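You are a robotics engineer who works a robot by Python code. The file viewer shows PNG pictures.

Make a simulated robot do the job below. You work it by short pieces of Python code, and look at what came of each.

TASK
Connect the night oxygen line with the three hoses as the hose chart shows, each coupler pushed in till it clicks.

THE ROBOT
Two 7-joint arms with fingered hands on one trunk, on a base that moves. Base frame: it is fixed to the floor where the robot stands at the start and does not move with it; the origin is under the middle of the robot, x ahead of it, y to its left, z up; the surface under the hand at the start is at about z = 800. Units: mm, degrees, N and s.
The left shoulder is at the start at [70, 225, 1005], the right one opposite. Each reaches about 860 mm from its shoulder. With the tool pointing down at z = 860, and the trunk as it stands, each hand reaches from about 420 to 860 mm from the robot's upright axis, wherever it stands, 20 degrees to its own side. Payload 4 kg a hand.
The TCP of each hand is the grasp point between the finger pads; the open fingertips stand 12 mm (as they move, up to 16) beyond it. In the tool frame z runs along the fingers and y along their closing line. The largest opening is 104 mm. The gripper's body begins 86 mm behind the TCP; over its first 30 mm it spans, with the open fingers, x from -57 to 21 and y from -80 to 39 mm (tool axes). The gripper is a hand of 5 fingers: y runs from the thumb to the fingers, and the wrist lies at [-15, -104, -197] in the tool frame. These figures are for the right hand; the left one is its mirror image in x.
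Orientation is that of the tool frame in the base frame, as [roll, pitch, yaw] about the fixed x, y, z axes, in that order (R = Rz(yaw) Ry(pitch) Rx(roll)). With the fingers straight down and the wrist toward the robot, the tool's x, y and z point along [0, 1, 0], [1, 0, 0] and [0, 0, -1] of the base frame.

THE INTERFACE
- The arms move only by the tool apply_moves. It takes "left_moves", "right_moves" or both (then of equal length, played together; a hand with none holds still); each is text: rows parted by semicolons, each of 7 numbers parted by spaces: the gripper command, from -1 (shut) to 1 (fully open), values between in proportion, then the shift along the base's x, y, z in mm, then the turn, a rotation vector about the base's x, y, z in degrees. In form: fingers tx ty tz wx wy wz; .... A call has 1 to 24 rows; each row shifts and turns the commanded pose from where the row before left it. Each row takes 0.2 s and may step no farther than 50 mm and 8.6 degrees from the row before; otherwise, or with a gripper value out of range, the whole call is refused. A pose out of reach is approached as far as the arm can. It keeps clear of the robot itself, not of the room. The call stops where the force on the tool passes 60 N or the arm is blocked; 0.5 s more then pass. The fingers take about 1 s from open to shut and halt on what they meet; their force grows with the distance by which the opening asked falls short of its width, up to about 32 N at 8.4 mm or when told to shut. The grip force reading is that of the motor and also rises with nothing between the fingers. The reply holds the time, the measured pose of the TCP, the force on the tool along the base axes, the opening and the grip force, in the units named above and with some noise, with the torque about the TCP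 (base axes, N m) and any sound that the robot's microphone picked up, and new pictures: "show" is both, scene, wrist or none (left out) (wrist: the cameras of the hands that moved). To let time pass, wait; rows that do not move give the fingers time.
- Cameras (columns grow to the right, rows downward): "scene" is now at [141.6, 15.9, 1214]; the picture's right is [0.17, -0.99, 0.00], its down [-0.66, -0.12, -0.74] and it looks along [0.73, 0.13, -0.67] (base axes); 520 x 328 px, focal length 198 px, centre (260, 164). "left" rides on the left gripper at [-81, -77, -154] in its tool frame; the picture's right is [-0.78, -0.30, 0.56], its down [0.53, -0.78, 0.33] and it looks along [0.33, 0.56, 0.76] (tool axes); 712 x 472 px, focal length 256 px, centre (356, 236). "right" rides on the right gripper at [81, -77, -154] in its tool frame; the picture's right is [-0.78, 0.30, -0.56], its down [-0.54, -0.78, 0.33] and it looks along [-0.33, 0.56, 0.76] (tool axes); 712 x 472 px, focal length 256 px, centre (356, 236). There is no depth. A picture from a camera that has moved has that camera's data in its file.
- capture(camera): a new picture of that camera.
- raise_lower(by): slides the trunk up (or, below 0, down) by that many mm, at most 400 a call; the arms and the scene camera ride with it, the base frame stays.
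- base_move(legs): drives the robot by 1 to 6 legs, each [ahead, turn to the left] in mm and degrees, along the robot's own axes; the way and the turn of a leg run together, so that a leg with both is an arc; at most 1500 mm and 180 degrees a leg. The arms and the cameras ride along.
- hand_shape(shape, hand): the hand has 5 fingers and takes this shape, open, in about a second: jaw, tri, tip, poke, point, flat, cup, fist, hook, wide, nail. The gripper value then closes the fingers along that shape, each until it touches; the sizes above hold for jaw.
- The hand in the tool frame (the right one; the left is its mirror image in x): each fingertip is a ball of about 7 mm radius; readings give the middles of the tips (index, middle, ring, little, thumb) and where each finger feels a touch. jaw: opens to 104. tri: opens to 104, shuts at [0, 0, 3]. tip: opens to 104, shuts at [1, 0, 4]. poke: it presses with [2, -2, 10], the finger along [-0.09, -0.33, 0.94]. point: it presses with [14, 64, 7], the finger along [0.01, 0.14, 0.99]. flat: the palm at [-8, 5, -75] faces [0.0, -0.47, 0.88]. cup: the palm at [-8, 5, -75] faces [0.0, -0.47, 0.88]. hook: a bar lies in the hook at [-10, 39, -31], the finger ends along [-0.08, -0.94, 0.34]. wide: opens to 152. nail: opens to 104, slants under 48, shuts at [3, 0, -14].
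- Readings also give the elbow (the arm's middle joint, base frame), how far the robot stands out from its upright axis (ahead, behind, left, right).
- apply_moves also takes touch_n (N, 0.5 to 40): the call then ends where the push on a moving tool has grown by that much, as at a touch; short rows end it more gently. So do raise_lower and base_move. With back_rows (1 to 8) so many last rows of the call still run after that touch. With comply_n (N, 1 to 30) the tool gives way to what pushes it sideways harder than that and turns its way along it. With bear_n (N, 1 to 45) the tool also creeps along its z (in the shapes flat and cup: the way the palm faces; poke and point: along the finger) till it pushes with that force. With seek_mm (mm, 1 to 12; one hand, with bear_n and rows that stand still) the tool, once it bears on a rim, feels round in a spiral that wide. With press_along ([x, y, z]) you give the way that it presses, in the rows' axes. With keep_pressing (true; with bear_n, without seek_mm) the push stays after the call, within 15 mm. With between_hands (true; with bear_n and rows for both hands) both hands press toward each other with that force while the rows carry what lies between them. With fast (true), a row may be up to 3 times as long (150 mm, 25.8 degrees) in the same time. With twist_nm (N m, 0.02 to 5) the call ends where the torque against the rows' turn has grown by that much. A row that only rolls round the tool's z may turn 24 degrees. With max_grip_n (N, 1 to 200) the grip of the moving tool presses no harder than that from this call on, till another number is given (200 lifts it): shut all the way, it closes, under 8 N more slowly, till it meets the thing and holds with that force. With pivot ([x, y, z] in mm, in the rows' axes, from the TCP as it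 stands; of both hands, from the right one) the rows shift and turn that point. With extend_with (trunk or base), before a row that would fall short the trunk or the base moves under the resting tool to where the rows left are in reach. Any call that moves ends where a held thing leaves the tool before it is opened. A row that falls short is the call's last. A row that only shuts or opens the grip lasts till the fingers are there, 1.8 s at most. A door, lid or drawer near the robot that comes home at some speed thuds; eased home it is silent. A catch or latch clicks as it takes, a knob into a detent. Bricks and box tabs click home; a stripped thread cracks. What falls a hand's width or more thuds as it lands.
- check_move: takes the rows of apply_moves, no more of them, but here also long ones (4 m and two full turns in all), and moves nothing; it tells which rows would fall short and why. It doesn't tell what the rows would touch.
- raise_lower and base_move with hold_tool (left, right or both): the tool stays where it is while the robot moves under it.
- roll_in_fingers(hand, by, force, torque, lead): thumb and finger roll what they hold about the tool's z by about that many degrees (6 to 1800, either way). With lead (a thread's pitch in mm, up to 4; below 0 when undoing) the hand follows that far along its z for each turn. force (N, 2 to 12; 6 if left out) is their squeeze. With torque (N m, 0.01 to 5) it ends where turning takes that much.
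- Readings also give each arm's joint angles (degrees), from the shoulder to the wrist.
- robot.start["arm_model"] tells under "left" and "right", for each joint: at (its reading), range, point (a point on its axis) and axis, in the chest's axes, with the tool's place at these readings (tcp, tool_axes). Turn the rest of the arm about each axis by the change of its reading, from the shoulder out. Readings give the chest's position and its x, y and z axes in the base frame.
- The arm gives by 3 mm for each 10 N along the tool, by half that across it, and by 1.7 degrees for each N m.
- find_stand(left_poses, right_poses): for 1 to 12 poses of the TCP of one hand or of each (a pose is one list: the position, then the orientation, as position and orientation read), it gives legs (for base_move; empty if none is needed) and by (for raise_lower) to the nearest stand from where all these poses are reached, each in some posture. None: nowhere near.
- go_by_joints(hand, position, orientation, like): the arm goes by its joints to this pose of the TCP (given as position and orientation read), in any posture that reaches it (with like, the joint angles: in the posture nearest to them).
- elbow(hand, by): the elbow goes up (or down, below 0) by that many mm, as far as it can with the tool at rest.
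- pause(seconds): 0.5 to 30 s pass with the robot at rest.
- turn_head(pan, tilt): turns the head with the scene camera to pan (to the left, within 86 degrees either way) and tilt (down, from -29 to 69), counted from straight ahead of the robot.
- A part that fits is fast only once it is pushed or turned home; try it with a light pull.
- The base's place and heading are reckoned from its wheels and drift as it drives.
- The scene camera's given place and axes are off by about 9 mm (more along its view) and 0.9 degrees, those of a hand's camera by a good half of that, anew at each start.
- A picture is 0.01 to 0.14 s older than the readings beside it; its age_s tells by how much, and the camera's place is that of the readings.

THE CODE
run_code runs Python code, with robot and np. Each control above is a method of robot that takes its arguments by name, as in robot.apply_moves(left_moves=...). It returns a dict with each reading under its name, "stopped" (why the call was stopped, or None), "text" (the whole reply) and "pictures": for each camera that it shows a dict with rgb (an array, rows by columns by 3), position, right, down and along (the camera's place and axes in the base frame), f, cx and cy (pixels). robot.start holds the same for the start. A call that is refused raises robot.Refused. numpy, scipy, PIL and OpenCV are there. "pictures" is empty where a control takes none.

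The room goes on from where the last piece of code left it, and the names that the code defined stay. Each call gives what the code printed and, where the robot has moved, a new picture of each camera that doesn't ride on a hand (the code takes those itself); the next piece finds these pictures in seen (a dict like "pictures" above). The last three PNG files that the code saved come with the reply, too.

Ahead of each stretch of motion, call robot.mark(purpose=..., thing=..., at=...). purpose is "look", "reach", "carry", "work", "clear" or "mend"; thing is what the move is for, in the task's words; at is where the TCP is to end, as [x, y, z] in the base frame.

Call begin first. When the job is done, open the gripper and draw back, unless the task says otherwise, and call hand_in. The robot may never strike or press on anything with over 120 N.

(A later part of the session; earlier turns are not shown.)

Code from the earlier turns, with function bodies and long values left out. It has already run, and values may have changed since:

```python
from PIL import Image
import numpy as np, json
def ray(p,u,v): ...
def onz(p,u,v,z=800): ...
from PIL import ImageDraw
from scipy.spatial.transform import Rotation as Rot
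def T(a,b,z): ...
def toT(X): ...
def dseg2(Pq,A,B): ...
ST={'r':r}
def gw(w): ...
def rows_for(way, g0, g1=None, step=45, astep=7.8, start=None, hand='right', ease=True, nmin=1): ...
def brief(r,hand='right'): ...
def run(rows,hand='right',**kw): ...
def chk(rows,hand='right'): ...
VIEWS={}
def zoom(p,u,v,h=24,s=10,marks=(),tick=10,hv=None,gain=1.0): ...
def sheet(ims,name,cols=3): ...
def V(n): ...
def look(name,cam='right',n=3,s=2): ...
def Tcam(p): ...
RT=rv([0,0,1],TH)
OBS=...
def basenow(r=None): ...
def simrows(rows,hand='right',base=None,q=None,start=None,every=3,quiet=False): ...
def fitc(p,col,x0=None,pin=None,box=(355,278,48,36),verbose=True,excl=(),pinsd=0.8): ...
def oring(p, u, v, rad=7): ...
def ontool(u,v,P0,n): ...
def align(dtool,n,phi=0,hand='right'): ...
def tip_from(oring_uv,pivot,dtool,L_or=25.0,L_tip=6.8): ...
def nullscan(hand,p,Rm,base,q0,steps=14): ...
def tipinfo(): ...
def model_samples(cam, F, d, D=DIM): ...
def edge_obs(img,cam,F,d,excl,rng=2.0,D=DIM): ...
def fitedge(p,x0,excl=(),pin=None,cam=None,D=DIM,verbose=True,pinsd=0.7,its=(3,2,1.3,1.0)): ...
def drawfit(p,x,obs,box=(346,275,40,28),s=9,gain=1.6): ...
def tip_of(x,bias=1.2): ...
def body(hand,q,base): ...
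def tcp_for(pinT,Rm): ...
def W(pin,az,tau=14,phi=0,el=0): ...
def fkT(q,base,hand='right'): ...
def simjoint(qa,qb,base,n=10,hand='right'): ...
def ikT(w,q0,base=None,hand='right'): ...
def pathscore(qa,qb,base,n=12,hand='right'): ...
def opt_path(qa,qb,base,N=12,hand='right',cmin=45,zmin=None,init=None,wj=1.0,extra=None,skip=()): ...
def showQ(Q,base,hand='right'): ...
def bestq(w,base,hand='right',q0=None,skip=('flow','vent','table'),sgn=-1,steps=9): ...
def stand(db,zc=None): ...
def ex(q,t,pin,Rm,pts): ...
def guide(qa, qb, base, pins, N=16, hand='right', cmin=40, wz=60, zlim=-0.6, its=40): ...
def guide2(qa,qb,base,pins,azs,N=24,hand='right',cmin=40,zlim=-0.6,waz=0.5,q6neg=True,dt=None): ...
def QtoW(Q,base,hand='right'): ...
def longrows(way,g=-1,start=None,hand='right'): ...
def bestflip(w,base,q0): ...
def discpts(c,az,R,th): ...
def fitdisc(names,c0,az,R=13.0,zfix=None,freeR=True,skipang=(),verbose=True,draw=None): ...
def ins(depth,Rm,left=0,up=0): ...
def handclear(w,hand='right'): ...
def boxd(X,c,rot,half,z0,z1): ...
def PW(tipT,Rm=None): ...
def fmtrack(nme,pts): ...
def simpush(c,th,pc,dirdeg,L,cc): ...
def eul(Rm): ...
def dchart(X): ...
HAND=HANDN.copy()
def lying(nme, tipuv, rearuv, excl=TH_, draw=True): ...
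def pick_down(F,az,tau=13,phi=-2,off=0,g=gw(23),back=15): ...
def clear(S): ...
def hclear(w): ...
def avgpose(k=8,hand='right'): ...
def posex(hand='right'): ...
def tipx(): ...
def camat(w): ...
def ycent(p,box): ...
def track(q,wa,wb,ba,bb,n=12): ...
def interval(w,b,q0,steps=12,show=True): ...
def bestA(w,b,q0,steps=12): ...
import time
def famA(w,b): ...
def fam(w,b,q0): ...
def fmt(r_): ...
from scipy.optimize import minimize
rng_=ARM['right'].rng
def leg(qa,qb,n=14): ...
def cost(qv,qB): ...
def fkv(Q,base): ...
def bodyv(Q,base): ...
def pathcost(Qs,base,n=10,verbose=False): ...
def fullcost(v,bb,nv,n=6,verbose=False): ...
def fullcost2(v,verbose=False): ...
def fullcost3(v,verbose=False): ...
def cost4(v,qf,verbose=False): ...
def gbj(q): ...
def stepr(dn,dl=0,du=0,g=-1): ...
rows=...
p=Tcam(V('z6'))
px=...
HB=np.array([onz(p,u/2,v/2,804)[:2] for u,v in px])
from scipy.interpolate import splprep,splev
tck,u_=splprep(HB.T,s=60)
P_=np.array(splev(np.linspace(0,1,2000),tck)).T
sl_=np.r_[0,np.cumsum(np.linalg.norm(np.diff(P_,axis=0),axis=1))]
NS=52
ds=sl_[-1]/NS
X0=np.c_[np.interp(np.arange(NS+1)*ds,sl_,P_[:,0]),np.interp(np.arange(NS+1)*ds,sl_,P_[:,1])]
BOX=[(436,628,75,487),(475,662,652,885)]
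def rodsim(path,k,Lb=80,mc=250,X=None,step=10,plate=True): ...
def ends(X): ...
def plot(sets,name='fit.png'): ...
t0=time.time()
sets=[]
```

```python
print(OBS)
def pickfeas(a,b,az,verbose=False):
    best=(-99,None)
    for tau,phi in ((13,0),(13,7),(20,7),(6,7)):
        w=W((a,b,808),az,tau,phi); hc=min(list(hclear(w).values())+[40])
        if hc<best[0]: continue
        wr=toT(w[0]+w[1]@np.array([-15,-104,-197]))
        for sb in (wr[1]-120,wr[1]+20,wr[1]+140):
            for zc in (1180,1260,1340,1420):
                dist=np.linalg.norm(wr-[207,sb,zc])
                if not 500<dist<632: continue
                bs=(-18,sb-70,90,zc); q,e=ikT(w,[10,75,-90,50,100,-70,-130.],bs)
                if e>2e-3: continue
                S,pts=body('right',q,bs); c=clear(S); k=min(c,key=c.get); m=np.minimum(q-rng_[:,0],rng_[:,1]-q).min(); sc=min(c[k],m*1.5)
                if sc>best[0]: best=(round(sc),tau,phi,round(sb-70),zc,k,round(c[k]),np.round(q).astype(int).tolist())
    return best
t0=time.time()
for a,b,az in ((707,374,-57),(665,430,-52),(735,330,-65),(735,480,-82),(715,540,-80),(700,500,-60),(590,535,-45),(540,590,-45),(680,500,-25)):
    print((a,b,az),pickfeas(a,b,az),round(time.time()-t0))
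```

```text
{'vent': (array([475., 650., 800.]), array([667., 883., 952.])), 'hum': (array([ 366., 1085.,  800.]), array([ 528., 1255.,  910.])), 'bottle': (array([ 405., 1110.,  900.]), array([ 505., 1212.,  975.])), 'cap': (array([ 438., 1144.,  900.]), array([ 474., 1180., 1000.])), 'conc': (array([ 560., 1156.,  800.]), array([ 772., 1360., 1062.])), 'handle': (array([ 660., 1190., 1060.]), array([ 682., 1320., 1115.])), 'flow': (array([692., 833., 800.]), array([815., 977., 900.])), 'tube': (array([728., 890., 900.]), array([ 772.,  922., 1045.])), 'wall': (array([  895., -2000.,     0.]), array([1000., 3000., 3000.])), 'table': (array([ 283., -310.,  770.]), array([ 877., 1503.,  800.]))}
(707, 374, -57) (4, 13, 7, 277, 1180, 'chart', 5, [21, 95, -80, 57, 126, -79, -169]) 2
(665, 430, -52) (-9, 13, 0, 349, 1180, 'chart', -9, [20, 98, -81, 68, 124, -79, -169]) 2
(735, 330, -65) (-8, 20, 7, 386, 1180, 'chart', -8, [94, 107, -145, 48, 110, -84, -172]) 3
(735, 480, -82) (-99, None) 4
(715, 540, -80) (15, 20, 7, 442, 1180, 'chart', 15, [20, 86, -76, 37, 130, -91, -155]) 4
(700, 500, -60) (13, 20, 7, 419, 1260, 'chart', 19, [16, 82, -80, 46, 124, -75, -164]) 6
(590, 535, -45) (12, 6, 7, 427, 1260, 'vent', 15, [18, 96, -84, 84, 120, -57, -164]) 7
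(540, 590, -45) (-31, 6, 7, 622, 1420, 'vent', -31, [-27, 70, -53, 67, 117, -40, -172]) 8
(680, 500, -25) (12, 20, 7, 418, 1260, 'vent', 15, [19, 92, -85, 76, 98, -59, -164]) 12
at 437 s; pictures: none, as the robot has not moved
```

```python
def dchart(X):
    db=np.maximum(np.maximum(70-X[:,1],X[:,1]-490),0)
    d1=np.hypot(dseg2(X[:,[0,2]],(440,800),(595,1068)),db)
    db2=np.maximum(np.maximum(120-X[:,1],X[:,1]-420),0)
    d2=np.hypot(dseg2(X[:,[0,2]],(632,800),(570,1010)),db2)
    return np.minimum(d1,d2)-3
OBS['vent']=(np.array([474,648,800.]),np.array([663,883,952.]))
def pickfeas(a,b,az,combos=((13,0),(13,7),(20,7),(6,7)),sbs=(-120,20,160),zcs=(1180,1260,1340,1420)):
    best=(-99,None)
    for tau,phi in combos:
        w=W((a,b,808),az,tau,phi); hc=min(list(hclear(w).values())+[40])
        if hc<=best[0]: continue
        wr=toT(w[0]+w[1]@np.array([-15,-104,-197]))
        for sb in wr[1]+np.array(sbs):
            for zc in zcs:
                dist=np.linalg.norm(wr-[207,sb,zc])
                if not 520<dist<632: continue
                bs=(-18,sb-70,90,zc); q,e=ikT(w,[10,75,-90,50,100,-70,-130.],bs)
                for m,qq,el,e,S in nullscan('right',w[0],w[1],bs,q,steps=5):
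                    if e>2e-3: continue
                    c=clear(S); k=min(c,key=c.get); sc=min(c[k],m*1.5)
                    if sc>best[0]: best=(round(sc),tau,phi,round(sb-70),zc,k,round(c[k]),np.round(qq).astype(int).tolist())
    return best
t0=time.time()
for a,b,az in ((707,374,-57),(665,430,-52),(715,540,-80),(700,500,-60),(590,535,-45),(680,500,-25),(560,530,0),(462,510,35),(800,200,0)):
    print((a,b,az),pickfeas(a,b,az),round(time.time()-t0))
```

```text
(707, 374, -57) (4, 13, 7, 277, 1180, 'chart', 4, [30, 95, -87, 57, 125, -79, -169]) 3
(665, 430, -52) (-2, 13, 0, 349, 1180, 'chart', -2, [-18, 101, -54, 68, 135, -74, -173]) 4
(715, 540, -80) (26, 20, 7, 442, 1180, 'chart', 28, [20, 86, -76, 37, 130, -91, -155]) 5
(700, 500, -60) (18, 20, 7, 419, 1180, 'chart', 20, [20, 96, -80, 61, 123, -78, -160]) 8
(590, 535, -45) (12, 6, 7, 427, 1340, 'vent', 13, [-22, 79, -37, 69, 110, -61, -164]) 10
(680, 500, -25) (12, 20, 7, 418, 1260, 'vent', 13, [62, 93, -126, 76, 95, -61, -164]) 15
(560, 530, 0) (16, 6, 7, 700, 1420, 'chart', 16, [-27, 68, -81, 69, 63, -13, -153]) 15
(462, 510, 35) (-99, None) 15
(800, 200, 0) (-4, 6, 7, 370, 1180, 'chart', -4, [-61, 88, -69, 45, 16, 40, -98]) 19
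at 437 s; pictures: none, as the robot has not moved
```

```python
def pickfeasP(a,b,az,combos=((13,0),(13,7),(20,3),(6,3)),sbs=(0,120,240),zcs=(1180,1260,1340)):
    best=(-99,None)
    for tau,phi in combos:
        w=W((a,b,808),az,tau,phi); hc=min(list(hclear(w).values())+[40])
        if hc<=best[0]: continue
        wr=toT(w[0]+w[1]@np.array([-15,-104,-197]))
        for sb in wr[1]+np.array(sbs):
            for zc in zcs:
                dist=np.linalg.norm(wr-[207,sb,zc])
                if not 500<dist<634: continue
                bs=(-18,sb-70,90,zc); q,e=ikT(w,[-10,80,-80,50,-60,70,10.],bs)
                for m,qq,el,e,S in nullscan('right',w[0],w[1],bs,q,steps=5):
                    if e>2e-3 or qq[1]>100: continue
                    c=clear(S); k=min(c,key=c.get); sc=min(c[k],m*1.5)
                    if sc>best[0]: best=(round(sc),tau,phi,round(sb-70),zc,k,round(c[k]),np.round(qq).astype(int).tolist())
    return best
t0=time.time()
for a,b,az in ((725,330,-62),(707,374,-57),(690,400,-55),(665,430,-52),(665,475,-30),(700,500,-60),(590,535,-45),(600,500,-5),(560,530,0)):
    print((a,b,az),pickfeasP(a,b,az),round(time.time()-t0))
```

```text
(725, 330, -62) (14, 13, 7, 349, 1180, 'chart', 14, [-13, 97, -80, 52, -21, 69, -11]) 1
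(707, 374, -57) (23, 13, 0, 529, 1180, 'chart', 23, [-37, 91, -84, 48, 0, 67, -35]) 1
(690, 400, -55) (10, 13, 0, 437, 1180, 'chart', 10, [5, 100, -94, 62, -34, 68, -9]) 1
(665, 430, -52) (-2, 13, 0, 469, 1260, 'chart', -2, [29, 90, -119, 60, -36, 61, -7]) 2
(665, 475, -30) (18, 13, 0, 523, 1260, 'chart', 18, [33, 95, -119, 73, -61, 50, -5]) 2
(700, 500, -60) (62, 13, 0, 532, 1180, 'vent', 62, [5, 97, -94, 54, -30, 74, -9]) 2
(590, 535, -45) (5, 6, 3, 797, 1340, 'vent', 5, [-60, 65, -41, 50, -30, 42, -39]) 3
(600, 500, -5) (27, 6, 3, 526, 1340, 'vent', 27, [32, 86, -124, 84, -87, 32, 5]) 4
(560, 530, 0) (9, 6, 3, 793, 1340, 'vent', 9, [-49, 73, -70, 77, -157, 8, 65]) 4
at 437 s; pictures: none, as the robot has not moved
```

```python
def bestP(w,bs,q0=[-10,80,-80,50,-60,70,10.],steps=7):
    q,e=ikT(w,q0,bs); best=None
    for m,qq,el,e,S in nullscan('right',w[0],w[1],bs,q,steps=steps):
        if e>2e-3: continue
        c=clear(S); k=min(c,key=c.get); sc=min(min(clear(S[:20]).values()),m*1.5)
        if best is None or sc>best[0]: best=(round(sc),k,round(c[k]),np.round(qq).astype(int).tolist(),np.round(el).astype(int).tolist())
    return best
SEQ={'above':W((700,560,1060),0,25,8),'hook':W((785,498,807),0,20,8),'d1':W((720,566,807),0,18,8),'d2':W((600,560,807),0,13,8),'d3':W((480,560,807),0,13,8),'d4':W((360,560,807),0,13,8),'Tt':W((710,374,808),-57,13,0),'L':W((658,448,808),-50,13,0),'pre':W((375,721,880),0,15,0),'plug':W((458,721,842),0,15,0)}
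for cb,zc in ((470,1250),(540,1250),(510,1310)):
    bs=(-18,cb,90,zc); print('---',cb,zc)
    for k,w in SEQ.items(): print('  ',k,bestP(w,bs))
```

```text
--- 470 1250
   above (29, 'chart', 47, [64, 127, -85, 107, -109, 93, -7], [481, 375, 1333])
   hook (46, 'chart', 46, [-29, 93, -56, 63, -75, 36, -16], [537, 550, 1245])
   d1 (-2, 'vent', -11, [65, 97, -127, 78, -100, 55, 0], [537, 515, 1248])
   d2 (4, 'vent', -4, [-63, 118, -33, 102, -86, 22, 24], [504, 676, 1300])
   d3 (29, 'chart', 14, [58, 97, -124, 121, -121, 65, 42], [536, 513, 1254])
   d4 (16, 'vent', 53, [54, 81, -125, 133, -127, 71, 71], [530, 590, 1200])
   Tt (4, 'chart', 4, [20, 78, -143, 35, 6, 71, -29], [527, 552, 1168])
   L (35, 'chart', -6, [-38, 94, -52, 65, -37, 59, -5], [537, 553, 1247])
   pre (28, 'vent', 85, [69, 73, -106, 119, -94, 96, 54], [516, 647, 1203])
   plug (37, 'vent', 9, [68, 77, -111, 107, -98, 90, 38], [525, 622, 1210])
--- 540 1250
   above (14, 'chart', 47, [42, 138, -88, 110, -100, 69, -7], [444, 456, 1421])
   hook (50, 'vent', 50, [-29, 93, -70, 63, -61, 25, -24], [538, 614, 1244])
   d1 (-2, 'vent', -11, [59, 101, -130, 81, -101, 46, 0], [534, 560, 1265])
   d2 (4, 'vent', -4, [-55, 111, -46, 105, -107, 19, 38], [521, 703, 1297])
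   d3 (29, 'chart', 14, [43, 101, -122, 124, -131, 55, 48], [534, 571, 1276])
   d4 (11, 'vent', 53, [-57, 77, -22, 137, -143, 77, 65], [527, 553, 1190])
   Tt (9, 'chart', 9, [-7, 72, -136, 26, 24, 74, -38], [517, 582, 1138])
   L (55, 'chart', -6, [-29, 92, -73, 64, -26, 53, -17], [538, 612, 1242])
   pre (22, 'vent', 85, [63, 81, -107, 129, -100, 93, 58], [529, 672, 1212])
   plug (41, 'vent', 9, [65, 86, -114, 117, -104, 86, 42], [535, 645, 1225])
--- 510 1310
   above (29, 'chart', 47, [33, 127, -89, 107, -101, 62, 3], [481, 479, 1465])
   hook (50, 'chart', 50, [-15, 81, -70, 51, -75, 34, -20], [530, 568, 1242])
   d1 (-2, 'vent', -11, [55, 85, -139, 69, -87, 37, 1], [535, 604, 1275])
   d2 (4, 'vent', -4, [-56, 94, -27, 94, -107, 39, 26], [537, 600, 1302])
   d3 (29, 'chart', 14, [45, 87, -126, 113, -127, 52, 52], [536, 594, 1280])
   d4 (30, 'vent', 53, [42, 73, -126, 124, -136, 62, 78], [517, 648, 1218])
   Tt (-22, 'chart', -22, [-29, 60, -8, 14, -85, 82, -21], [492, 515, 1155])
   L (46, 'chart', -6, [13, 81, -112, 52, -27, 56, -13], [530, 588, 1241])
   pre (41, 'vent', 85, [65, 70, -116, 117, -100, 85, 56], [512, 692, 1249])
   plug (52, 'vent', 9, [59, 75, -112, 104, -103, 80, 41], [521, 665, 1249])
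at 437 s; pictures: none, as the robot has not moved
```

```python
p1=Tcam(V('z1')); A0=onz(p1,80,79,804); print('wedge rear bottom',A0, onz(p1,236,145,804))
def onb(p,u,v,b):
    o,d=ray(p,u,v); return o+d*(b-o[1])/d[1]
print([np.round(onb(p1,u/2,v/2,A0[1])) for u,v in ((210,60),(240,0))])
p2=Tcam(V('z2')); print([np.round(onb(p2,u/2,v/2,A0[1])) for u,v in ((0,270),(55,150))],[np.round(onb(p2,u/2,v/2,484)) for u,v in ((0,75),(250,380),(488,655))])
p7=Tcam(V('z7')); print([np.round(onb(p7,u/2,v/2,484)) for u,v in ((1081,48),(1091,378))],[np.round(onb(p7,u/2,v/2,A0[1])) for u,v in ((1080,150),(1000,235))])
for a in (680,600,520):
    res=[]
    for azh in (-30,-15,0,15,30):
        for tau in (0,6,13,20):
            for phi in (8,15):
                for b in range(530,600,10):
                    w=W((a,b,807),azh,tau,phi); S=np.array([np.r_[toT(w[0]+w[1]@h[:3]),h[3]] for h in np.r_[HAND,[[-15,-104,-197,39]]]]); c=clear(S); res.append((round(min(c['vent'],c['chart'])),azh,tau,phi,b,round((S[:,2]-S[:,3]).min()-800)))
    print(a,sorted(res,reverse=True)[:6])
```

```text
wedge rear bottom [618.7 404.  804. ] [465.3 403.  804. ]
[array([601., 404., 868.]), array([592., 404., 900.])]
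[array([597., 404., 874.]), array([582., 404., 922.])] [array([550., 484., 996.]), array([527., 484., 956.]), array([432., 484., 800.])]
[array([ 585.,  484., 1064.]), array([434., 484., 805.])] [array([561., 404., 975.]), array([598., 404., 877.])]
680 [(54, 30, 0, 15, 530, 1), (53, 15, 0, 15, 530, 1), (51, 30, 0, 15, 540, 1), (51, 15, 6, 15, 530, 1), (50, 30, 6, 15, 540, 1), (48, 15, 13, 15, 530, 1)]
600 [(44, -15, 0, 15, 530, 1), (44, -30, 0, 15, 530, 1), (41, 0, 0, 15, 530, 1), (39, -15, 6, 15, 530, 1), (38, 0, 0, 15, 540, 1), (37, 0, 6, 15, 540, 1)]
520 [(19, 30, 20, 15, 580, 1), (18, 15, 20, 15, 580, 1), (18, 15, 20, 15, 570, 1), (18, 0, 0, 15, 560, 1), (17, 30, 20, 15, 590, 1), (17, 15, 13, 15, 570, 1)]
at 437 s; pictures: none, as the robot has not moved
```

```python
def dchart(X):
    db=np.maximum(np.maximum(70-X[:,1],X[:,1]-488),0)
    d1=np.hypot(dseg2(X[:,[0,2]],(436,800),(588,1066)),db)
    db2=np.maximum(np.maximum(120-X[:,1],X[:,1]-408),0)
    d2=np.hypot(dseg2(X[:,[0,2]],(620,800),(555,995)),db2)
    return np.minimum(d1,d2)-3
bs=stand(-364); print(bs)
wl=W((345,1130,1030),0,22,0); rowsL=rows_for([wl],gw(24),gw(10)); qL,_=simrows(rowsL,every=2)
for tgt in ((730,560,1060),(750,540,1040),(700,600,1060)):
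    wt=W(tgt,0,20,10); q,e=ikT(wt,[0,80,-80,70,-80,50,10.],bs)
    for m,qq,el,e,S in nullscan('right',wt[0],wt[1],bs,q,steps=5)[::2]:
        if e>2e-3 or m<10: continue
        print(tgt,np.round(qq),end=' '); pathcost([qL,qq],bs,14,True)
```

```text
(np.float64(-20.478993980906065), np.float64(514.3101860893665), 89.8, np.float64(1439.1))
1 [ 341.  1147.7  960.3] q [  21.   52.  -57.  103.   62. -112. -128.] err 0.000 elb [ 458. 1034. 1243.] bottle 58
3 [ 348.2 1129.  1016. ] q [  25.   59.  -60.  114.   69. -115. -120.] err 0.000 elb [ 482. 1033. 1278.] bottle 79
worst (47, 'hum', 0)
(730, 560, 1060) [  50.  110. -111.   87. -102.   53.   -2.] [(822, 299, 26, array([ 733.,  561., 1046.]))] clear 29 vent elb a 480 hand a 220
(730, 560, 1060) [  30.  108. -100.   87.  -96.   46.   -1.] [(761, 269, 33, array([ 733.,  561., 1046.]))] clear 13 vent elb a 480 hand a 220
(730, 560, 1060) [ 11. 107. -88.  87. -90.  40.  -0.] [(704, 242, 42, array([ 733.,  561., 1046.]))] clear 2 vent elb a 480 hand a 220
(730, 560, 1060) [ -8. 108. -76.  87. -84.  34.  -1.] [(651, 216, 49, array([ 733.,  561., 1046.]))] clear -8 vent elb a 480 hand a 220
(730, 560, 1060) [-26. 110. -66.  87. -75.  27.  -3.] [(602, 187, 57, array([ 733.,  561., 1046.]))] clear -13 vent elb a 480 hand a 220
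(730, 560, 1060) [-42. 113. -59.  87. -62.  21.  -9.] [(560, 156, 64, array([ 733.,  561., 1046.]))] clear -20 vent elb a 480 hand a 220
(750, 540, 1040) [  47.  106. -115.   80.  -97.   46.   -6.] [(808, 291, 39, array([ 753.,  541., 1026.]))] clear 5 vent elb a 480 hand a 220
(750, 540, 1040) [  28.  104. -103.   80.  -91.   40.   -5.] [(753, 262, 52, array([ 753.,  541., 1026.]))] clear -8 vent elb a 480 hand a 220
(750, 540, 1040) [  9. 103. -91.  80. -85.  36.  -6.] [(704, 237, 64, array([ 753.,  541., 1026.]))] clear -20 vent elb a 480 hand a 220
(750, 540, 1040) [-10. 104. -78.  80. -79.  31.  -7.] [(660, 212, 70, array([ 753.,  541., 1026.]))] clear -20 vent elb a 480 hand a 220
(750, 540, 1040) [-28. 105. -66.  80. -71.  26.  -9.] [(619, 185, 70, array([ 753.,  541., 1026.]))] clear -20 vent elb a 480 hand a 220
(750, 540, 1040) [-44. 108. -57.  80. -59.  21. -15.] [(582, 156, 77, array([ 753.,  541., 1026.]))] clear -20 vent elb a 480 hand a 220
(700, 600, 1060) [  53.  109. -108.   93. -106.   61.    4.] [(831, 302, 22, array([ 703.,  601., 1046.]))] clear 33 vent elb a 480 hand a 220
(700, 600, 1060) [  34.  107.  -96.   93. -102.   54.    6.] [(775, 275, 29, array([ 703.,  601., 1046.]))] clear 20 vent elb a 480 hand a 220
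(700, 600, 1060) [ 15. 107. -84.  93. -97.  48.   7.] [(720, 251, 34, array([ 703.,  601., 1046.]))] clear 12 vent elb a 480 hand a 220
(700, 600, 1060) [ -4. 109. -71.  93. -92.  42.   8.] [(662, 227, 41, array([ 703.,  601., 1046.]))] clear 4 vent elb a 480 hand a 220
(700, 600, 1060) [-23. 111. -61.  93. -85.  35.   8.] [(602, 200, 47, array([ 703.,  601., 1046.]))] clear -3 vent elb a 480 hand a 220
(700, 600, 1060) [-40. 116. -53.  93. -75.  26.   5.] [(547, 167, 51, array([ 703.,  601., 1046.]))] clear -9 vent elb a 480 hand a 220
at 437 s; pictures: none, as the robot has not moved
```

```python
q_s=np.array(ST['r']['right_joint angles'],float)
whook=W((775,520,860),0,18,10); xh=toT(whook[0]); Rh=RT.T@whook[1]
def cost5(v,bs,verbose=False):
    Qs=[q_s]+[v[7*i:7*i+7] for i in range(len(v)//7)]; c=pathcost(Qs,bs,8,verbose)
    tt=np.linspace(0,1,9)[:,None]; Q=np.concatenate([qa+(qb-qa)*tt for qa,qb in zip(Qs[:-1],Qs[1:])]); x,pts,P,rad=bodyv(Q,bs); _,Rt,_=fkv(Q,bs)
    cm=min(clear(np.c_[P.reshape(-1,3),np.tile(rad,len(Q))]).values())
    ang=np.degrees(np.arccos(np.clip((np.einsum('nij,nij->n',Rt[1:],Rt[:-1])-1)/2,-1,1))).sum(); af=np.degrees(Rot.from_matrix(Rt[-1]@Rh.T).magnitude())
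    qf=Qs[-1]; c+=15*max(0,55-cm)+0.7*(ang+af)+1.1*np.linalg.norm(x[-1]-xh)+20*max(0,20-qf[5])+20*max(0,qf[4]+50)+20*max(0,Q[:,1].max()-92)+5*max(0,abs(qf[0]-5)-25)+20*max(0,25-qf[3])
    if verbose: print('   turn',round(ang),round(af),'end',np.round(x[-1]),'q2max',round(Q[:,1].max()))
    return c
SOL=[]
for db in (-364,-280):
    bs=stand(db)
    for v0 in (np.r_[[30,70,-70,110,30,-70,-100],[0,80,-75,55,-70,35,-10]],np.r_[[10,75,-60,95,0,-20,-80],[0,80,-75,55,-70,35,-10]],np.r_[[10,80,-80,60,-60,30,-10]]):
        t0=time.time(); s_=minimize(cost5,np.array(v0,float),args=(bs,),method='BFGS',options=dict(maxiter=120,eps=0.05)); print(db,round(s_.fun),np.round(s_.x).reshape(-1,7).astype(int).tolist(),round(time.time()-t0)); cost5(s_.x,bs,True); SOL.append((db,s_))
```

```text
-364 3595 [[22, 68, -77, 110, 32, -69, -100], [-2, 78, -77, 56, -69, 33, -10]] 7
[(86, 11, 4, array([409., 824., 916.])), (490, 113, 30, array([715., 582., 868.]))] clear -30 vent elb a 433 hand a 223
   turn 132 16 end [715. 582. 868.] q2max 78
-364 3484 [[-2, 88, -78, 107, 1, -32, -77], [-5, 78, -80, 55, -69, 28, -13]] 4
[(265, 58, 29, array([529., 695., 912.])), (285, 50, 18, array([729., 549., 869.]))] clear -29 vent elb a 433 hand a 223
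   turn 108 12 end [729. 549. 869.] q2max 88
-364 3657 [[-7, 82, -63, 62, -51, 20, -28]] 4
[(506, 143, 30, array([711., 711., 894.]))] clear -30 vent elb a 433 hand a 223
   turn 124 35 end [711. 711. 894.] q2max 82
-280 3675 [[23, 69, -76, 110, 32, -70, -100], [-2, 78, -77, 57, -69, 34, -10]] 6
[(97, 12, 3, array([420., 913., 923.])), (489, 109, 30, array([708., 654., 866.]))] clear -30 vent elb a 433 hand a 224
   turn 135 15 end [708. 654. 866.] q2max 78
-280 3527 [[-4, 82, -79, 100, 4, -38, -79], [-10, 76, -87, 53, -62, 20, -19]] 11
[(286, 48, 16, array([550., 744., 878.])), (286, 42, 29, array([730., 553., 865.]))] clear -30 vent elb a 433 hand a 224
   turn 99 6 end [730. 553. 865.] q2max 82
-280 3783 [[2, 79, -73, 57, -53, 20, -11]] 4
[(532, 155, 14, array([727., 781., 878.]))] clear -30 vent elb a 433 hand a 224
   turn 128 41 end [727. 781. 878.] q2max 79
at 437 s; pictures: none, as the robot has not moved
```

```python
def sbox(X,B):
    d=np.maximum(B[0]-X,X-B[1]); d[:,2]=X[:,2]-B[1][2]
    return np.linalg.norm(np.maximum(d,0),axis=1)+np.minimum(d.max(1),0)
def cost5(v,bs,verbose=False,q0=None):
    Qs=[q_s if q0 is None else q0]+[v[7*i:7*i+7] for i in range(len(v)//7)]; c=pathcost(Qs,bs,8,verbose)
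    tt=np.linspace(0,1,11)[:,None]; Q=np.concatenate([qa+(qb-qa)*tt for qa,qb in zip(Qs[:-1],Qs[1:])]); x,pts,P,rad=bodyv(Q,bs); _,Rt,_=fkv(Q,bs)
    X=P.reshape(-1,3); rr=np.tile(rad,len(Q)); dv=sbox(X,OBS['vent'])-rr; dc=dchart(X)-rr
    ang=np.degrees(np.arccos(np.clip((np.einsum('nij,nij->n',Rt[1:],Rt[:-1])-1)/2,-1,1))).sum(); af=np.degrees(Rot.from_matrix(Rt[-1]@Rh.T).magnitude())
    qf=Qs[-1]; c+=0.3*(np.maximum(0,58-dv)**2).sum()+0.3*(np.maximum(0,58-dc)**2).sum()+0.7*(ang+af)+1.1*np.linalg.norm(x[-1]-xh)+20*max(0,22-qf[5])+20*max(0,qf[4]+50)+5*max(0,abs(qf[0]-5)-25)+20*max(0,25-qf[3])
    if verbose: print('   turn',round(ang),round(af),'end',np.round(x[-1]),'q2max',round(Q[:,1].max()))
    return c
SOL=[]
for db in (-364,):
    bs=stand(db)
    for v0 in (np.r_[[30,100,-70,115,30,-70,-100],[10,107,-88,80,-80,40,0]],np.r_[[10,110,-70,105,0,-20,-80],[10,105,-85,75,-80,35,-10]],np.r_[[0,100,-60,120,30,-80,-100],[0,100,-80,65,-70,35,-10]]):
        t0=time.time(); s_=minimize(cost5,np.array(v0,float),args=(bs,),method='BFGS',options=dict(maxiter=150,eps=0.05)); print(db,round(s_.fun),np.round(s_.x).reshape(-1,7).astype(int).tolist(),round(time.time()-t0)); cost5(s_.x,bs,True); SOL.append((db,s_))
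```

```text
-364 915 [[22, 84, -89, 134, 16, -63, -92], [-20, 118, -58, 117, -50, 22, -17]] 12
[(152, 53, 0, array([368., 750., 984.])), (198, 55, 0, array([ 484.,  675., 1040.]))] clear 57 vent elb a 433 hand a 223
   turn 118 31 end [ 484.  675. 1040.] q2max 118
-364 1034 [[87, 86, -130, 124, 49, -52, -103], [-12, 112, -57, 104, -50, 22, -14]] 10
[(220, 51, 0, array([ 403.,  871., 1031.])), (237, 61, 4, array([ 559.,  759., 1035.]))] clear 58 vent elb a 433 hand a 223
   turn 129 36 end [ 559.  759. 1035.] q2max 112
-364 917 [[18, 90, -82, 133, 28, -49, -105], [-18, 119, -62, 114, -50, 22, -27]] 18
[(158, 54, 0, array([366., 755., 991.])), (225, 59, 0, array([ 516.,  672., 1047.]))] clear 57 vent elb a 433 hand a 223
   turn 106 30 end [ 516.  672. 1047.] q2max 119
at 437 s; pictures: none, as the robot has not moved
```

```python
robot.mark(purpose='reach',thing='blue hose (its loop)',at=T(785,498,795).tolist())
r=robot.base_move(legs=[[-364,0]]); ST['r']=r; brief(r); print(basenow()); look('b0','right')
QV=np.array([[22,84,-89,134,16,-63,-92],[-15,116,-62,113,-52,24,-15]],float)
pathcost([np.array(r['right_joint angles'],float),QV[0],QV[1]],basenow(),14,True)
```

```text
t 439.8 stop None | T [332.3 808.6 905.7] ori [180.0, -16.7, -10.3] F [0.1, 0.8, 0.2] w 24.9 gf 0.1 q [21.8, 46.6, -58.8, 90.8, 58.8, -105.9, -134.7] elb [ 433.4  687.8 1221.6]
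(np.float64(-21.19875860861991), np.float64(521.0345599223275), 89.7, np.float64(1437.8))
[(154, 53, 0, array([371., 757., 986.])), (219, 59, 0, array([ 512.,  681., 1033.]))] clear 43 vent elb a 433 hand a 224
at 440 s; pictures: scene, b0.png
```

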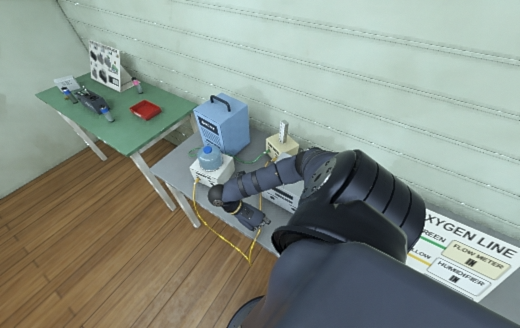

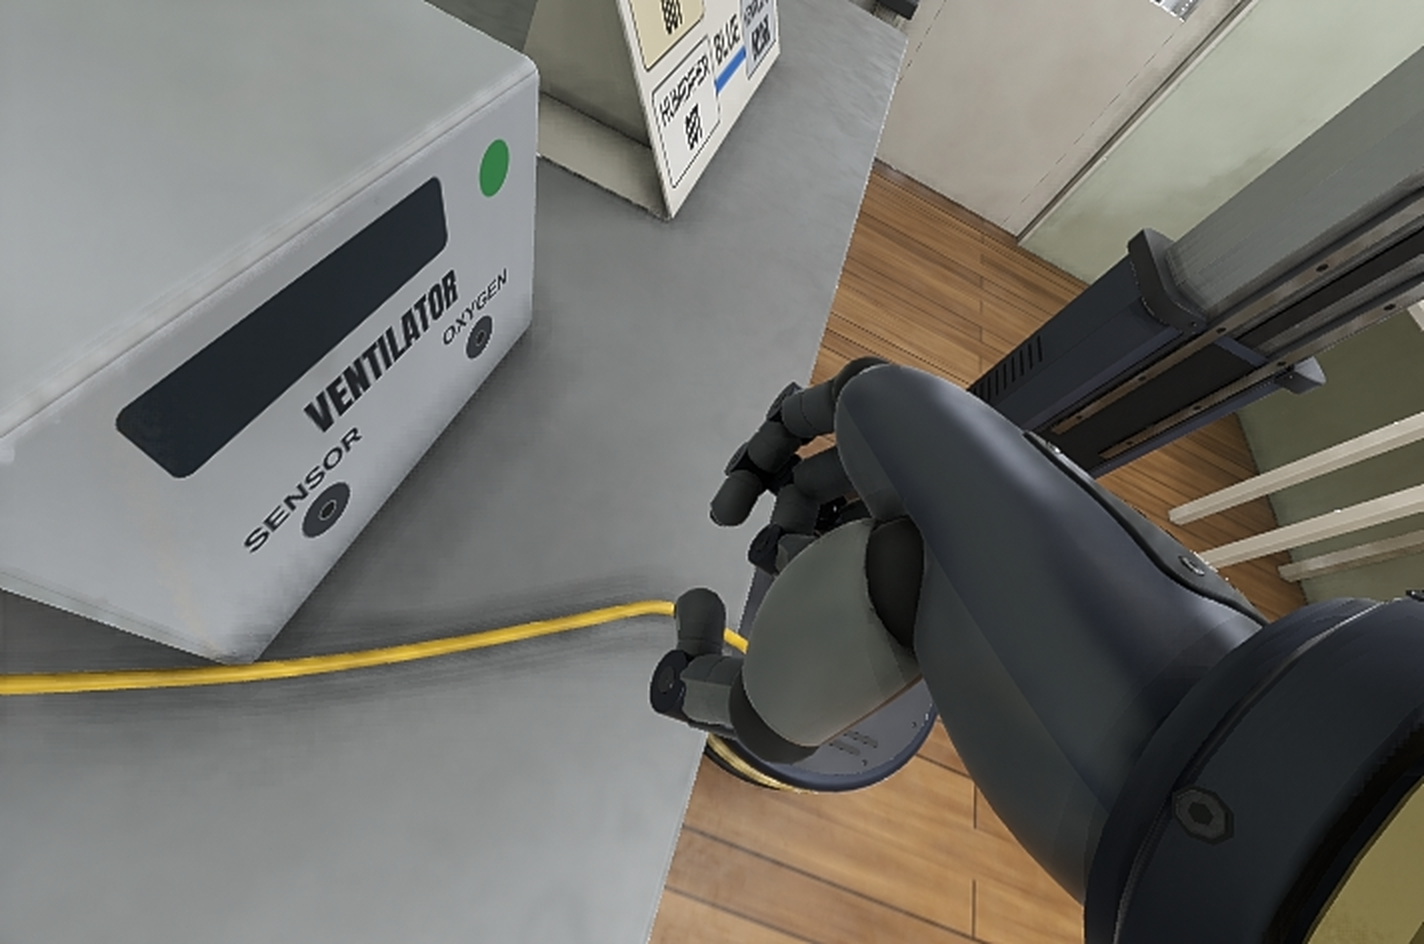

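```python
p=Tcam(V('b0'))
cV,_=fitdisc(['b0'],onz(p,479/2,338/2,842.2),0,R=12.3,zfix=842.2); cS,_=fitdisc(['b0'],onz(p,326/2,510/2,842.2),0,R=12.3,zfix=842.2)
d=cS-cV; print('az',np.degrees(np.arctan2(-d[0],d[1])),np.linalg.norm(d))
for uv,z in (((538,68),951),((531,322),801),((671,218),800),((538,156),803),((850,180),800),((650,935),800),((245,662),801)): print(uv,np.round(onz(p,uv[0]/2,uv[1]/2,z)))
QV=np.array([[22,84,-89,134,16,-63,-92],[-18,118,-59,116,-52,24,-16]],float)
pathcost([np.array(ST['r']['right_joint angles'],float),QV[0],QV[1]],basenow(),14,True)
r=gbj(QV[0])
if not r['stopped'] and np.abs(np.array(r['right_joint angles'])-QV[0]).max()<10:
    r=gbj(QV[1]); look('b1','right')
```

```text
['b0'] centre [473.1 710.6 842.2] R 12.34 n [48] rms 0.17 [array([239.9, 168.7])]
['b0'] centre [475.1 822.6 842.2] R 12.32 n [48] rms 0.20 [array([163.7, 254.9])]
az -0.9832679738505067 112.07602378133602
(538, 68) [474. 652. 951.]
(531, 322) [474. 651. 801.]
(671, 218) [435. 477. 800.]
(538, 156) [551. 488. 803.]
(850, 180) [293. 261. 800.]
(650, 935) [284. 921. 800.]
(245, 662) [481. 881. 801.]
[(154, 53, 0, array([371., 757., 986.])), (207, 59, 0, array([ 492.,  682., 1041.]))] clear 55 vent elb a 433 hand a 224
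t 441.7 stop None | T [371.3 757.7 984.9] ori [-132.5, -10.2, -20.7] F [-0.1, 1.0, -0.2] w 24.9 gf 0.0 q [16.0, 84.0, -83.1, 134.1, 15.5, -63.3, -92.0] elb [ 530.5  603.9 1389.7]
t 444.2 stop None | T [ 492.3  682.8 1039.8] ori [-156.8, 9.1, -17.9] F [0.1, -0.1, -0.2] w 24.9 gf 0.1 q [-17.9, 117.9, -59.1, 116.0, -52.8, 23.9, -15.4] elb [ 507.5  641.6 1565.4]
at 444 s; pictures: scene, b1.png
```

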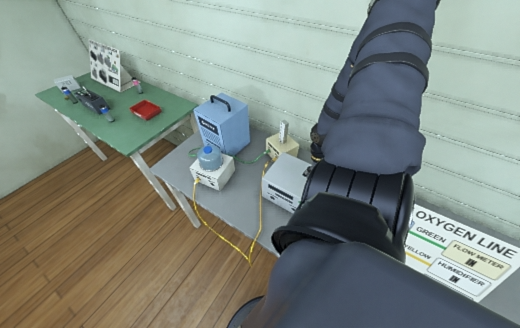

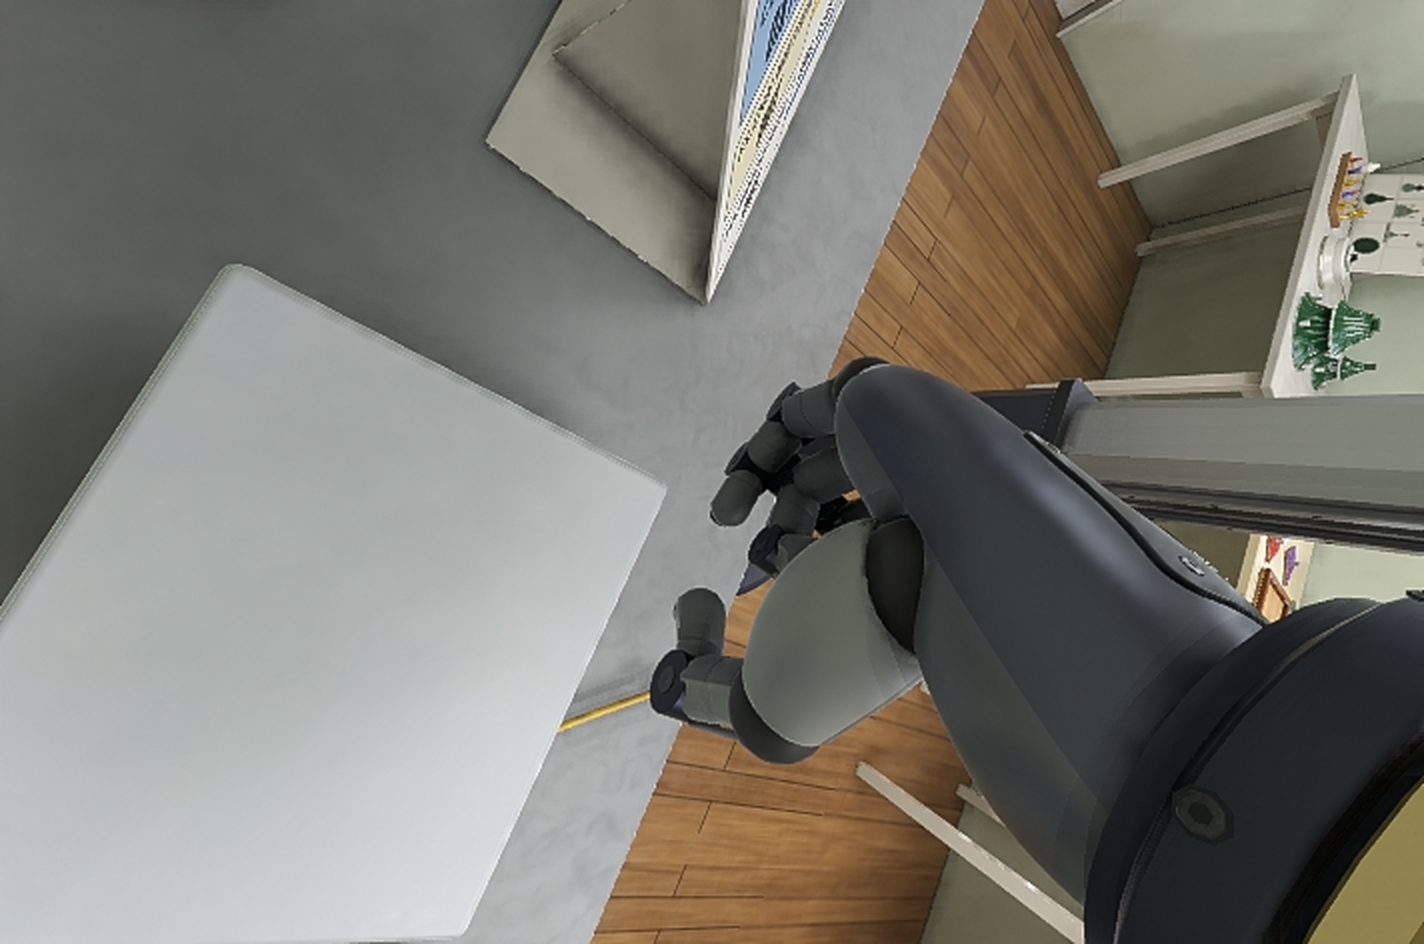

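```python
p=Tcam(V('b1'))
for uv,z in (((234,264),951),((667,488),951),((707,302),800),((487,143),803),((465,935),951),((555,52),804)): print(uv,np.round(onz(p,uv[0]/2,uv[1]/2,z)))
rows=rows_for([W((630,600,1035),-3,6,15),W((745,545,990),0,14,10),W((765,525,965),0,16,10)],gw(24),-1); q_,st=simrows(rows,every=1); chk(rows)
b2=stand(0,1343); st2=(st[0]+[0,0,-95],st[1])
rows2=rows_for([W((785,498,807),0,16,10)],-1,start=st2); q2_,st3=simrows(rows2,base=b2,q=q_,start=st2,every=1)
way=[W((752,540,807),0,14,12),W((700,552,807),0,10,14),W((600,545,807),0,6,15),W((520,563,807),0,6,15),W((440,568,807),0,8,13),W((365,565,807),0,10,10)]
rows3=rows_for(way,-1,start=st3,step=30); q3_,st4=simrows(rows3,base=b2,q=q2_,start=st3,every=1)
```

```text
(234, 264) [658. 651. 951.]
(667, 488) [472. 655. 951.]
(707, 302) [432. 481. 800.]
(487, 143) [624. 487. 803.]
(465, 935) [475. 881. 951.]
(555, 52) [615. 401. 804.]
0 [ 511.9  670.4 1039.2] q [-19. 118. -60. 114. -53.  24. -16.] err 0.000 elb [ 504.  643. 1567.] vent 91
1 [ 547.5  648.8 1035.7] q [-21. 118. -62. 110. -55.  24. -17.] err 0.000 elb [ 505.  646. 1563.] vent 93
2 [ 582.9  628.2 1030. ] q [-24. 116. -63. 106. -57.  24. -17.] err 0.000 elb [ 508.  650. 1554.] chart 74
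3 [ 618.3  608.7 1023.1] q [-27. 114. -62. 101. -60.  23. -16.] err 0.000 elb [ 512.  652. 1540.] chart 61
4 [ 654.7  590.7 1014.9] q [-28. 111. -63.  94. -61.  25. -17.] err 0.000 elb [ 519.  645. 1523.] chart 54
5 [ 692.7  574.8 1002.9] q [-29. 106. -63.  86. -61.  27. -20.] err 0.000 elb [ 526.  634. 1500.] chart 56
6 [727.8 558.3 987.3] q [-30. 101. -61.  76. -63.  30. -22.] err 0.000 elb [ 532.  619. 1471.] chart 76
7 [755.1 538.8 967. ] q [-30.  94. -59.  67. -66.  31. -23.] err 0.000 elb [ 534.  601. 1438.] wall 74
8 [766.7 526.5 950.8] q [-30.  89. -58.  61. -68.  32. -24.] err 0.000 elb [ 534.  588. 1415.] wall 67
worst (54, 'chart', 4)
9 rows: every row is in reach
right fingertips at the last pose, as now bent (base frame): [[842.0, 365.0, 962.0], [824.0, 386.0, 995.0], [808.0, 392.0, 998.0], [795.0, 395.0, 1002.0], [847.0, 403.0, 970.0]]
0 [776.7 513.  824.3] q [-27.  81. -55.  51. -71.  35. -29.] err 0.000 elb [ 527.  568. 1277.] wall 57
1 [786.7 499.5 792.8] q [-22.  71. -53.  35. -73.  39. -37.] err 0.000 elb [ 511.  555. 1224.] chart 45
worst (45, 'chart', 1)
0 [778.4 515.7 792.8] q [-21.  73. -53.  40. -74.  39. -34.] err 0.000 elb [ 515.  560. 1234.] vent 52
1 [759.1 537.9 792.8] q [-21.  76. -55.  48. -76.  38. -27.] err 0.000 elb [ 521.  566. 1252.] vent 33
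2 [734.6 549.5 792.8] q [-23.  80. -55.  56. -77.  36. -23.] err 0.000 elb [ 526.  571. 1269.] vent 25
3 [703.9 554.4 792.8] q [-25.  83. -56.  64. -77.  32. -19.] err 0.000 elb [ 529.  575. 1286.] vent 21
4 [674.7 553.6 792.8] q [-26.  85. -58.  71. -81.  29. -12.] err 0.000 elb [ 531.  579. 1299.] vent 23
5 [644.9 550.7 792.8] q [-27.  87. -59.  78. -87.  27.  -4.] err 0.000 elb [ 533.  583. 1308.] vent 27
6 [615.3 548.2 792.9] q [-27.  88. -60.  84. -94.  25.   5.] err 0.000 elb [ 533.  586. 1314.] vent 31
7 [586.4 548.8 792.9] q [ -27.   89.  -60.   90. -103.   25.   15.] err 0.000 elb [ 534.  587. 1318.] vent 31
8 [557.6 556.1 792.9] q [ -27.   89.  -60.   95. -113.   28.   26.] err 0.000 elb [ 534.  588. 1318.] vent 24
9 [528.7 564.2 792.9] q [ -26.   88.  -59.  100. -120.   32.   34.] err 0.000 elb [ 533.  587. 1315.] vent 16
10 [499.6 567.8 792.9] q [ -25.   87.  -58.  104. -126.   37.   41.] err 0.000 elb [ 533.  584. 1307.] vent 11
11 [470.  569.8 792.8] q [ -24.   85.  -58.  108. -131.   43.   47.] err 0.000 elb [ 531.  580. 1296.] chart 17
12 [440.4 570.3 792.8] q [ -24.   82.  -57.  112. -135.   49.   52.] err 0.000 elb [ 528.  574. 1281.] vent 21
13 [411.  569.6 792.7] q [ -23.   78.  -57.  115. -137.   56.   55.] err 0.000 elb [ 524.  567. 1262.] vent 19
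14 [381.4 567.9 792.7] q [ -22.   74.  -57.  117. -140.   63.   58.] err 0.000 elb [ 517.  560. 1240.] vent 30
15 [365.2 566.5 792.7] q [ -21.   72.  -57.  118. -141.   67.   60.] err 0.000 elb [ 512.  557. 1227.] vent 42
worst (11, 'vent', 10)
at 444 s; pictures: scene
```

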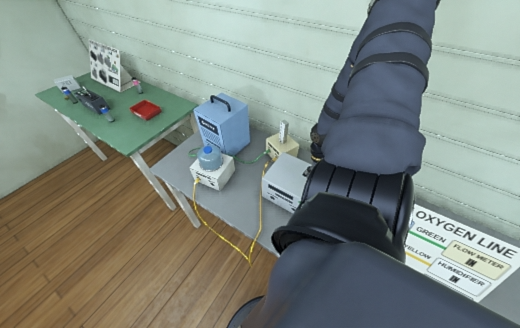

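```python
rows=rows_for([W((630,600,1035),-3,6,15),W((745,545,1000),0,14,10),W((772,515,985),0,16,10)],gw(24),-1)
r=run(rows,max_grip_n=10); look('b2','right')
```

```text
t 446.5 stop None | T [774.2 518.2 969.2] ori [-169.6, -15.1, -12.9] F [-0.4, 0.0, 0.0] w 0.0 gf 0.0 q [-28.7, 92.3, -63.3, 62.1, -58.7, 30.3, -30.5] elb [ 534.8  595.7 1427.7]
   >> right joints allow a turn about the tool's z of: [50.0, -20.0]
at 446 s; pictures: scene, b2.png
```

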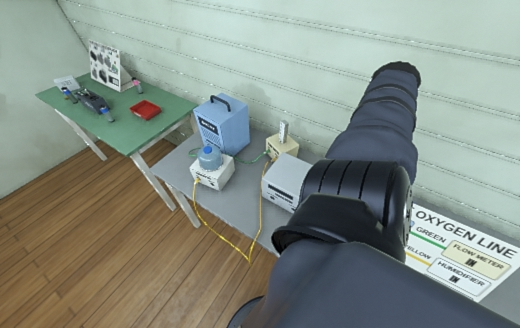

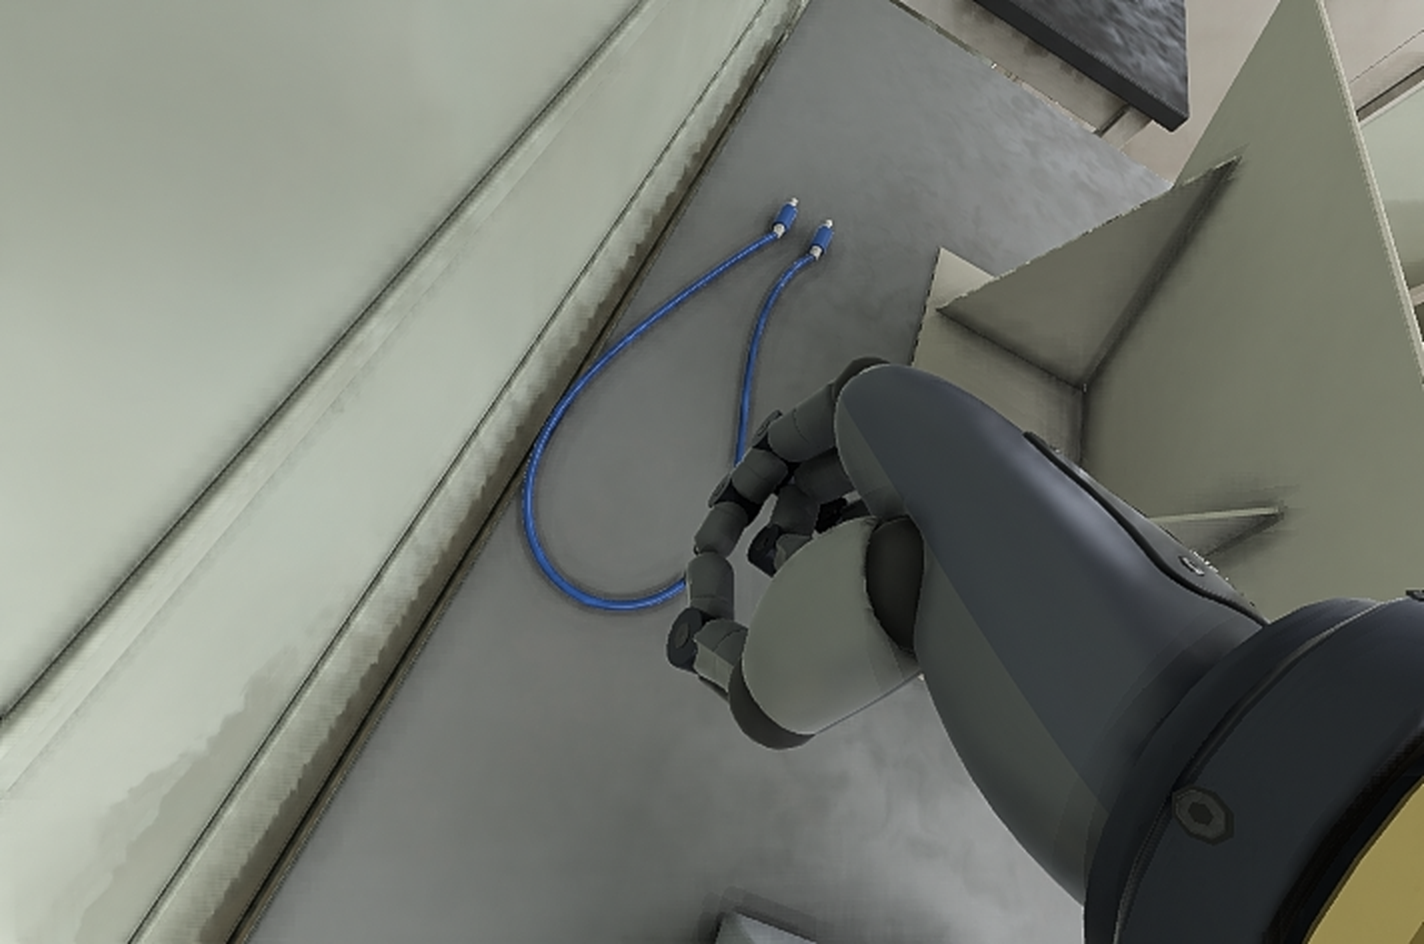

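```python
p=Tcam(V('b2'))
px=[(796,199),(778,232),(745,255),(700,284),(650,321),(600,364),(560,410),(534,460),(528,510),(538,555),(565,588),(605,604),(645,603),(684,586)]
px2=[(740,460),(747,390),(757,335),(773,295),(795,268),(816,253),(829,220)]
H1=np.array([onz(p,u/2,v/2,803.5)[:2] for u,v in px]); H2=np.array([onz(p,u/2,v/2,803.5)[:2] for u,v in px2]); print(np.round(H1).astype(int).tolist(),np.round(H2).astype(int).tolist())
for uv,z in (((942,248),803),((732,912),951),((1282,512),985)): print(uv,np.round(onz(p,uv[0]/2,uv[1]/2,z)))
```

```text
[[783, 110], [786, 161], [804, 205], [828, 258], [849, 314], [866, 369], [874, 416], [873, 457], [860, 489], [841, 512], [817, 524], [790, 523], [767, 513], [747, 493]] [[742, 390], [757, 331], [767, 278], [768, 231], [759, 190], [746, 161], [745, 113]]
(942, 248) [623.  66. 803.]
(732, 912) [719. 612. 951.]
(1282, 512) [510. 376. 985.]
at 446 s; pictures: none, as the robot has not moved
```

```python
print(np.round(onz(p,366,456,800)))
HB=np.r_[H1,[[735,460],[734,425]],H2]
tck,u_=splprep(HB.T,s=30); P_=np.array(splev(np.linspace(0,1,2000),tck)).T; sl_=np.r_[0,np.cumsum(np.linalg.norm(np.diff(P_,axis=0),axis=1))]
ds=sl_[-1]/NS; X0=np.c_[np.interp(np.arange(NS+1)*ds,sl_,P_[:,0]),np.interp(np.arange(NS+1)*ds,sl_,P_[:,1])]; print(sl_[-1],[(i,np.round(X0[i]).astype(int).tolist()) for i in range(25,33)])
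BOX=[(432,624,66,486),(473,659,652,881)]; sets=[]
for k in (28,29,30):
    path=np.array([(735,555),(690,562),(600,552),(520,563),(440,568),(350,575)],float); runs=[rodsim(path,k,Lb,step=15) for Lb in (55,80,105)]
    for j in (-5,-3,-1): print(k,np.round(runs[0][j][k]),[ends(o[j]) for o in runs])
    sets.append(('k%d'%k,[o[-1] for o in runs],np.r_[[X0[k]],path]))
plot(sets)
```

```text
[651. 652. 800.]
925.283707564501 [(25, [826, 520]), (26, [808, 524]), (27, [791, 524]), (28, [774, 518]), (29, [760, 507]), (30, [749, 494]), (31, [741, 478]), (32, [736, 461])]
28 [401. 571.] [[([729, 288], -63), ([685, 345], -69)], [([729, 302], -62), ([686, 353], -70)], [([736, 312], -59), ([690, 366], -68)]]
28 [371. 573.] [[([715, 315], -63), ([674, 373], -68)], [([716, 327], -62), ([677, 381], -69)], [([720, 340], -59), ([683, 392], -64)]]
28 [350. 575.] [[([706, 333], -63), ([667, 392], -68)], [([707, 344], -62), ([671, 401], -67)], [([710, 357], -58), ([675, 418], -56)]]
29 [401. 571.] [[([735, 271], -63), ([681, 363], -68)], [([735, 284], -63), ([682, 372], -68)], [([741, 293], -61), ([686, 385], -65)]]
29 [371. 573.] [[([722, 298], -63), ([669, 391], -67)], [([722, 308], -63), ([672, 399], -66)], [([726, 320], -61), ([676, 417], -56)]]
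29 [350. 575.] [[([713, 316], -63), ([661, 409], -67)], [([713, 326], -63), ([665, 419], -63)], [([716, 339], -60), ([669, 437], -48)]]
30 [395. 571.] [[([739, 260], -64), ([673, 386], -66)], [([740, 269], -63), ([674, 397], -65)], [([740, 285], -62), ([681, 405], -60)]]
30 [365. 574.] [[([727, 285], -64), ([662, 413], -66)], [([725, 297], -63), ([664, 423], -61)], [([730, 306], -62), ([669, 440], -47)]]
30 [350. 575.] [[([720, 299], -64), ([656, 428], -64)], [([719, 311], -64), ([659, 437], -57)], [([722, 320], -62), ([660, 457], -37)]]
at 446 s; pictures: fit.png
```

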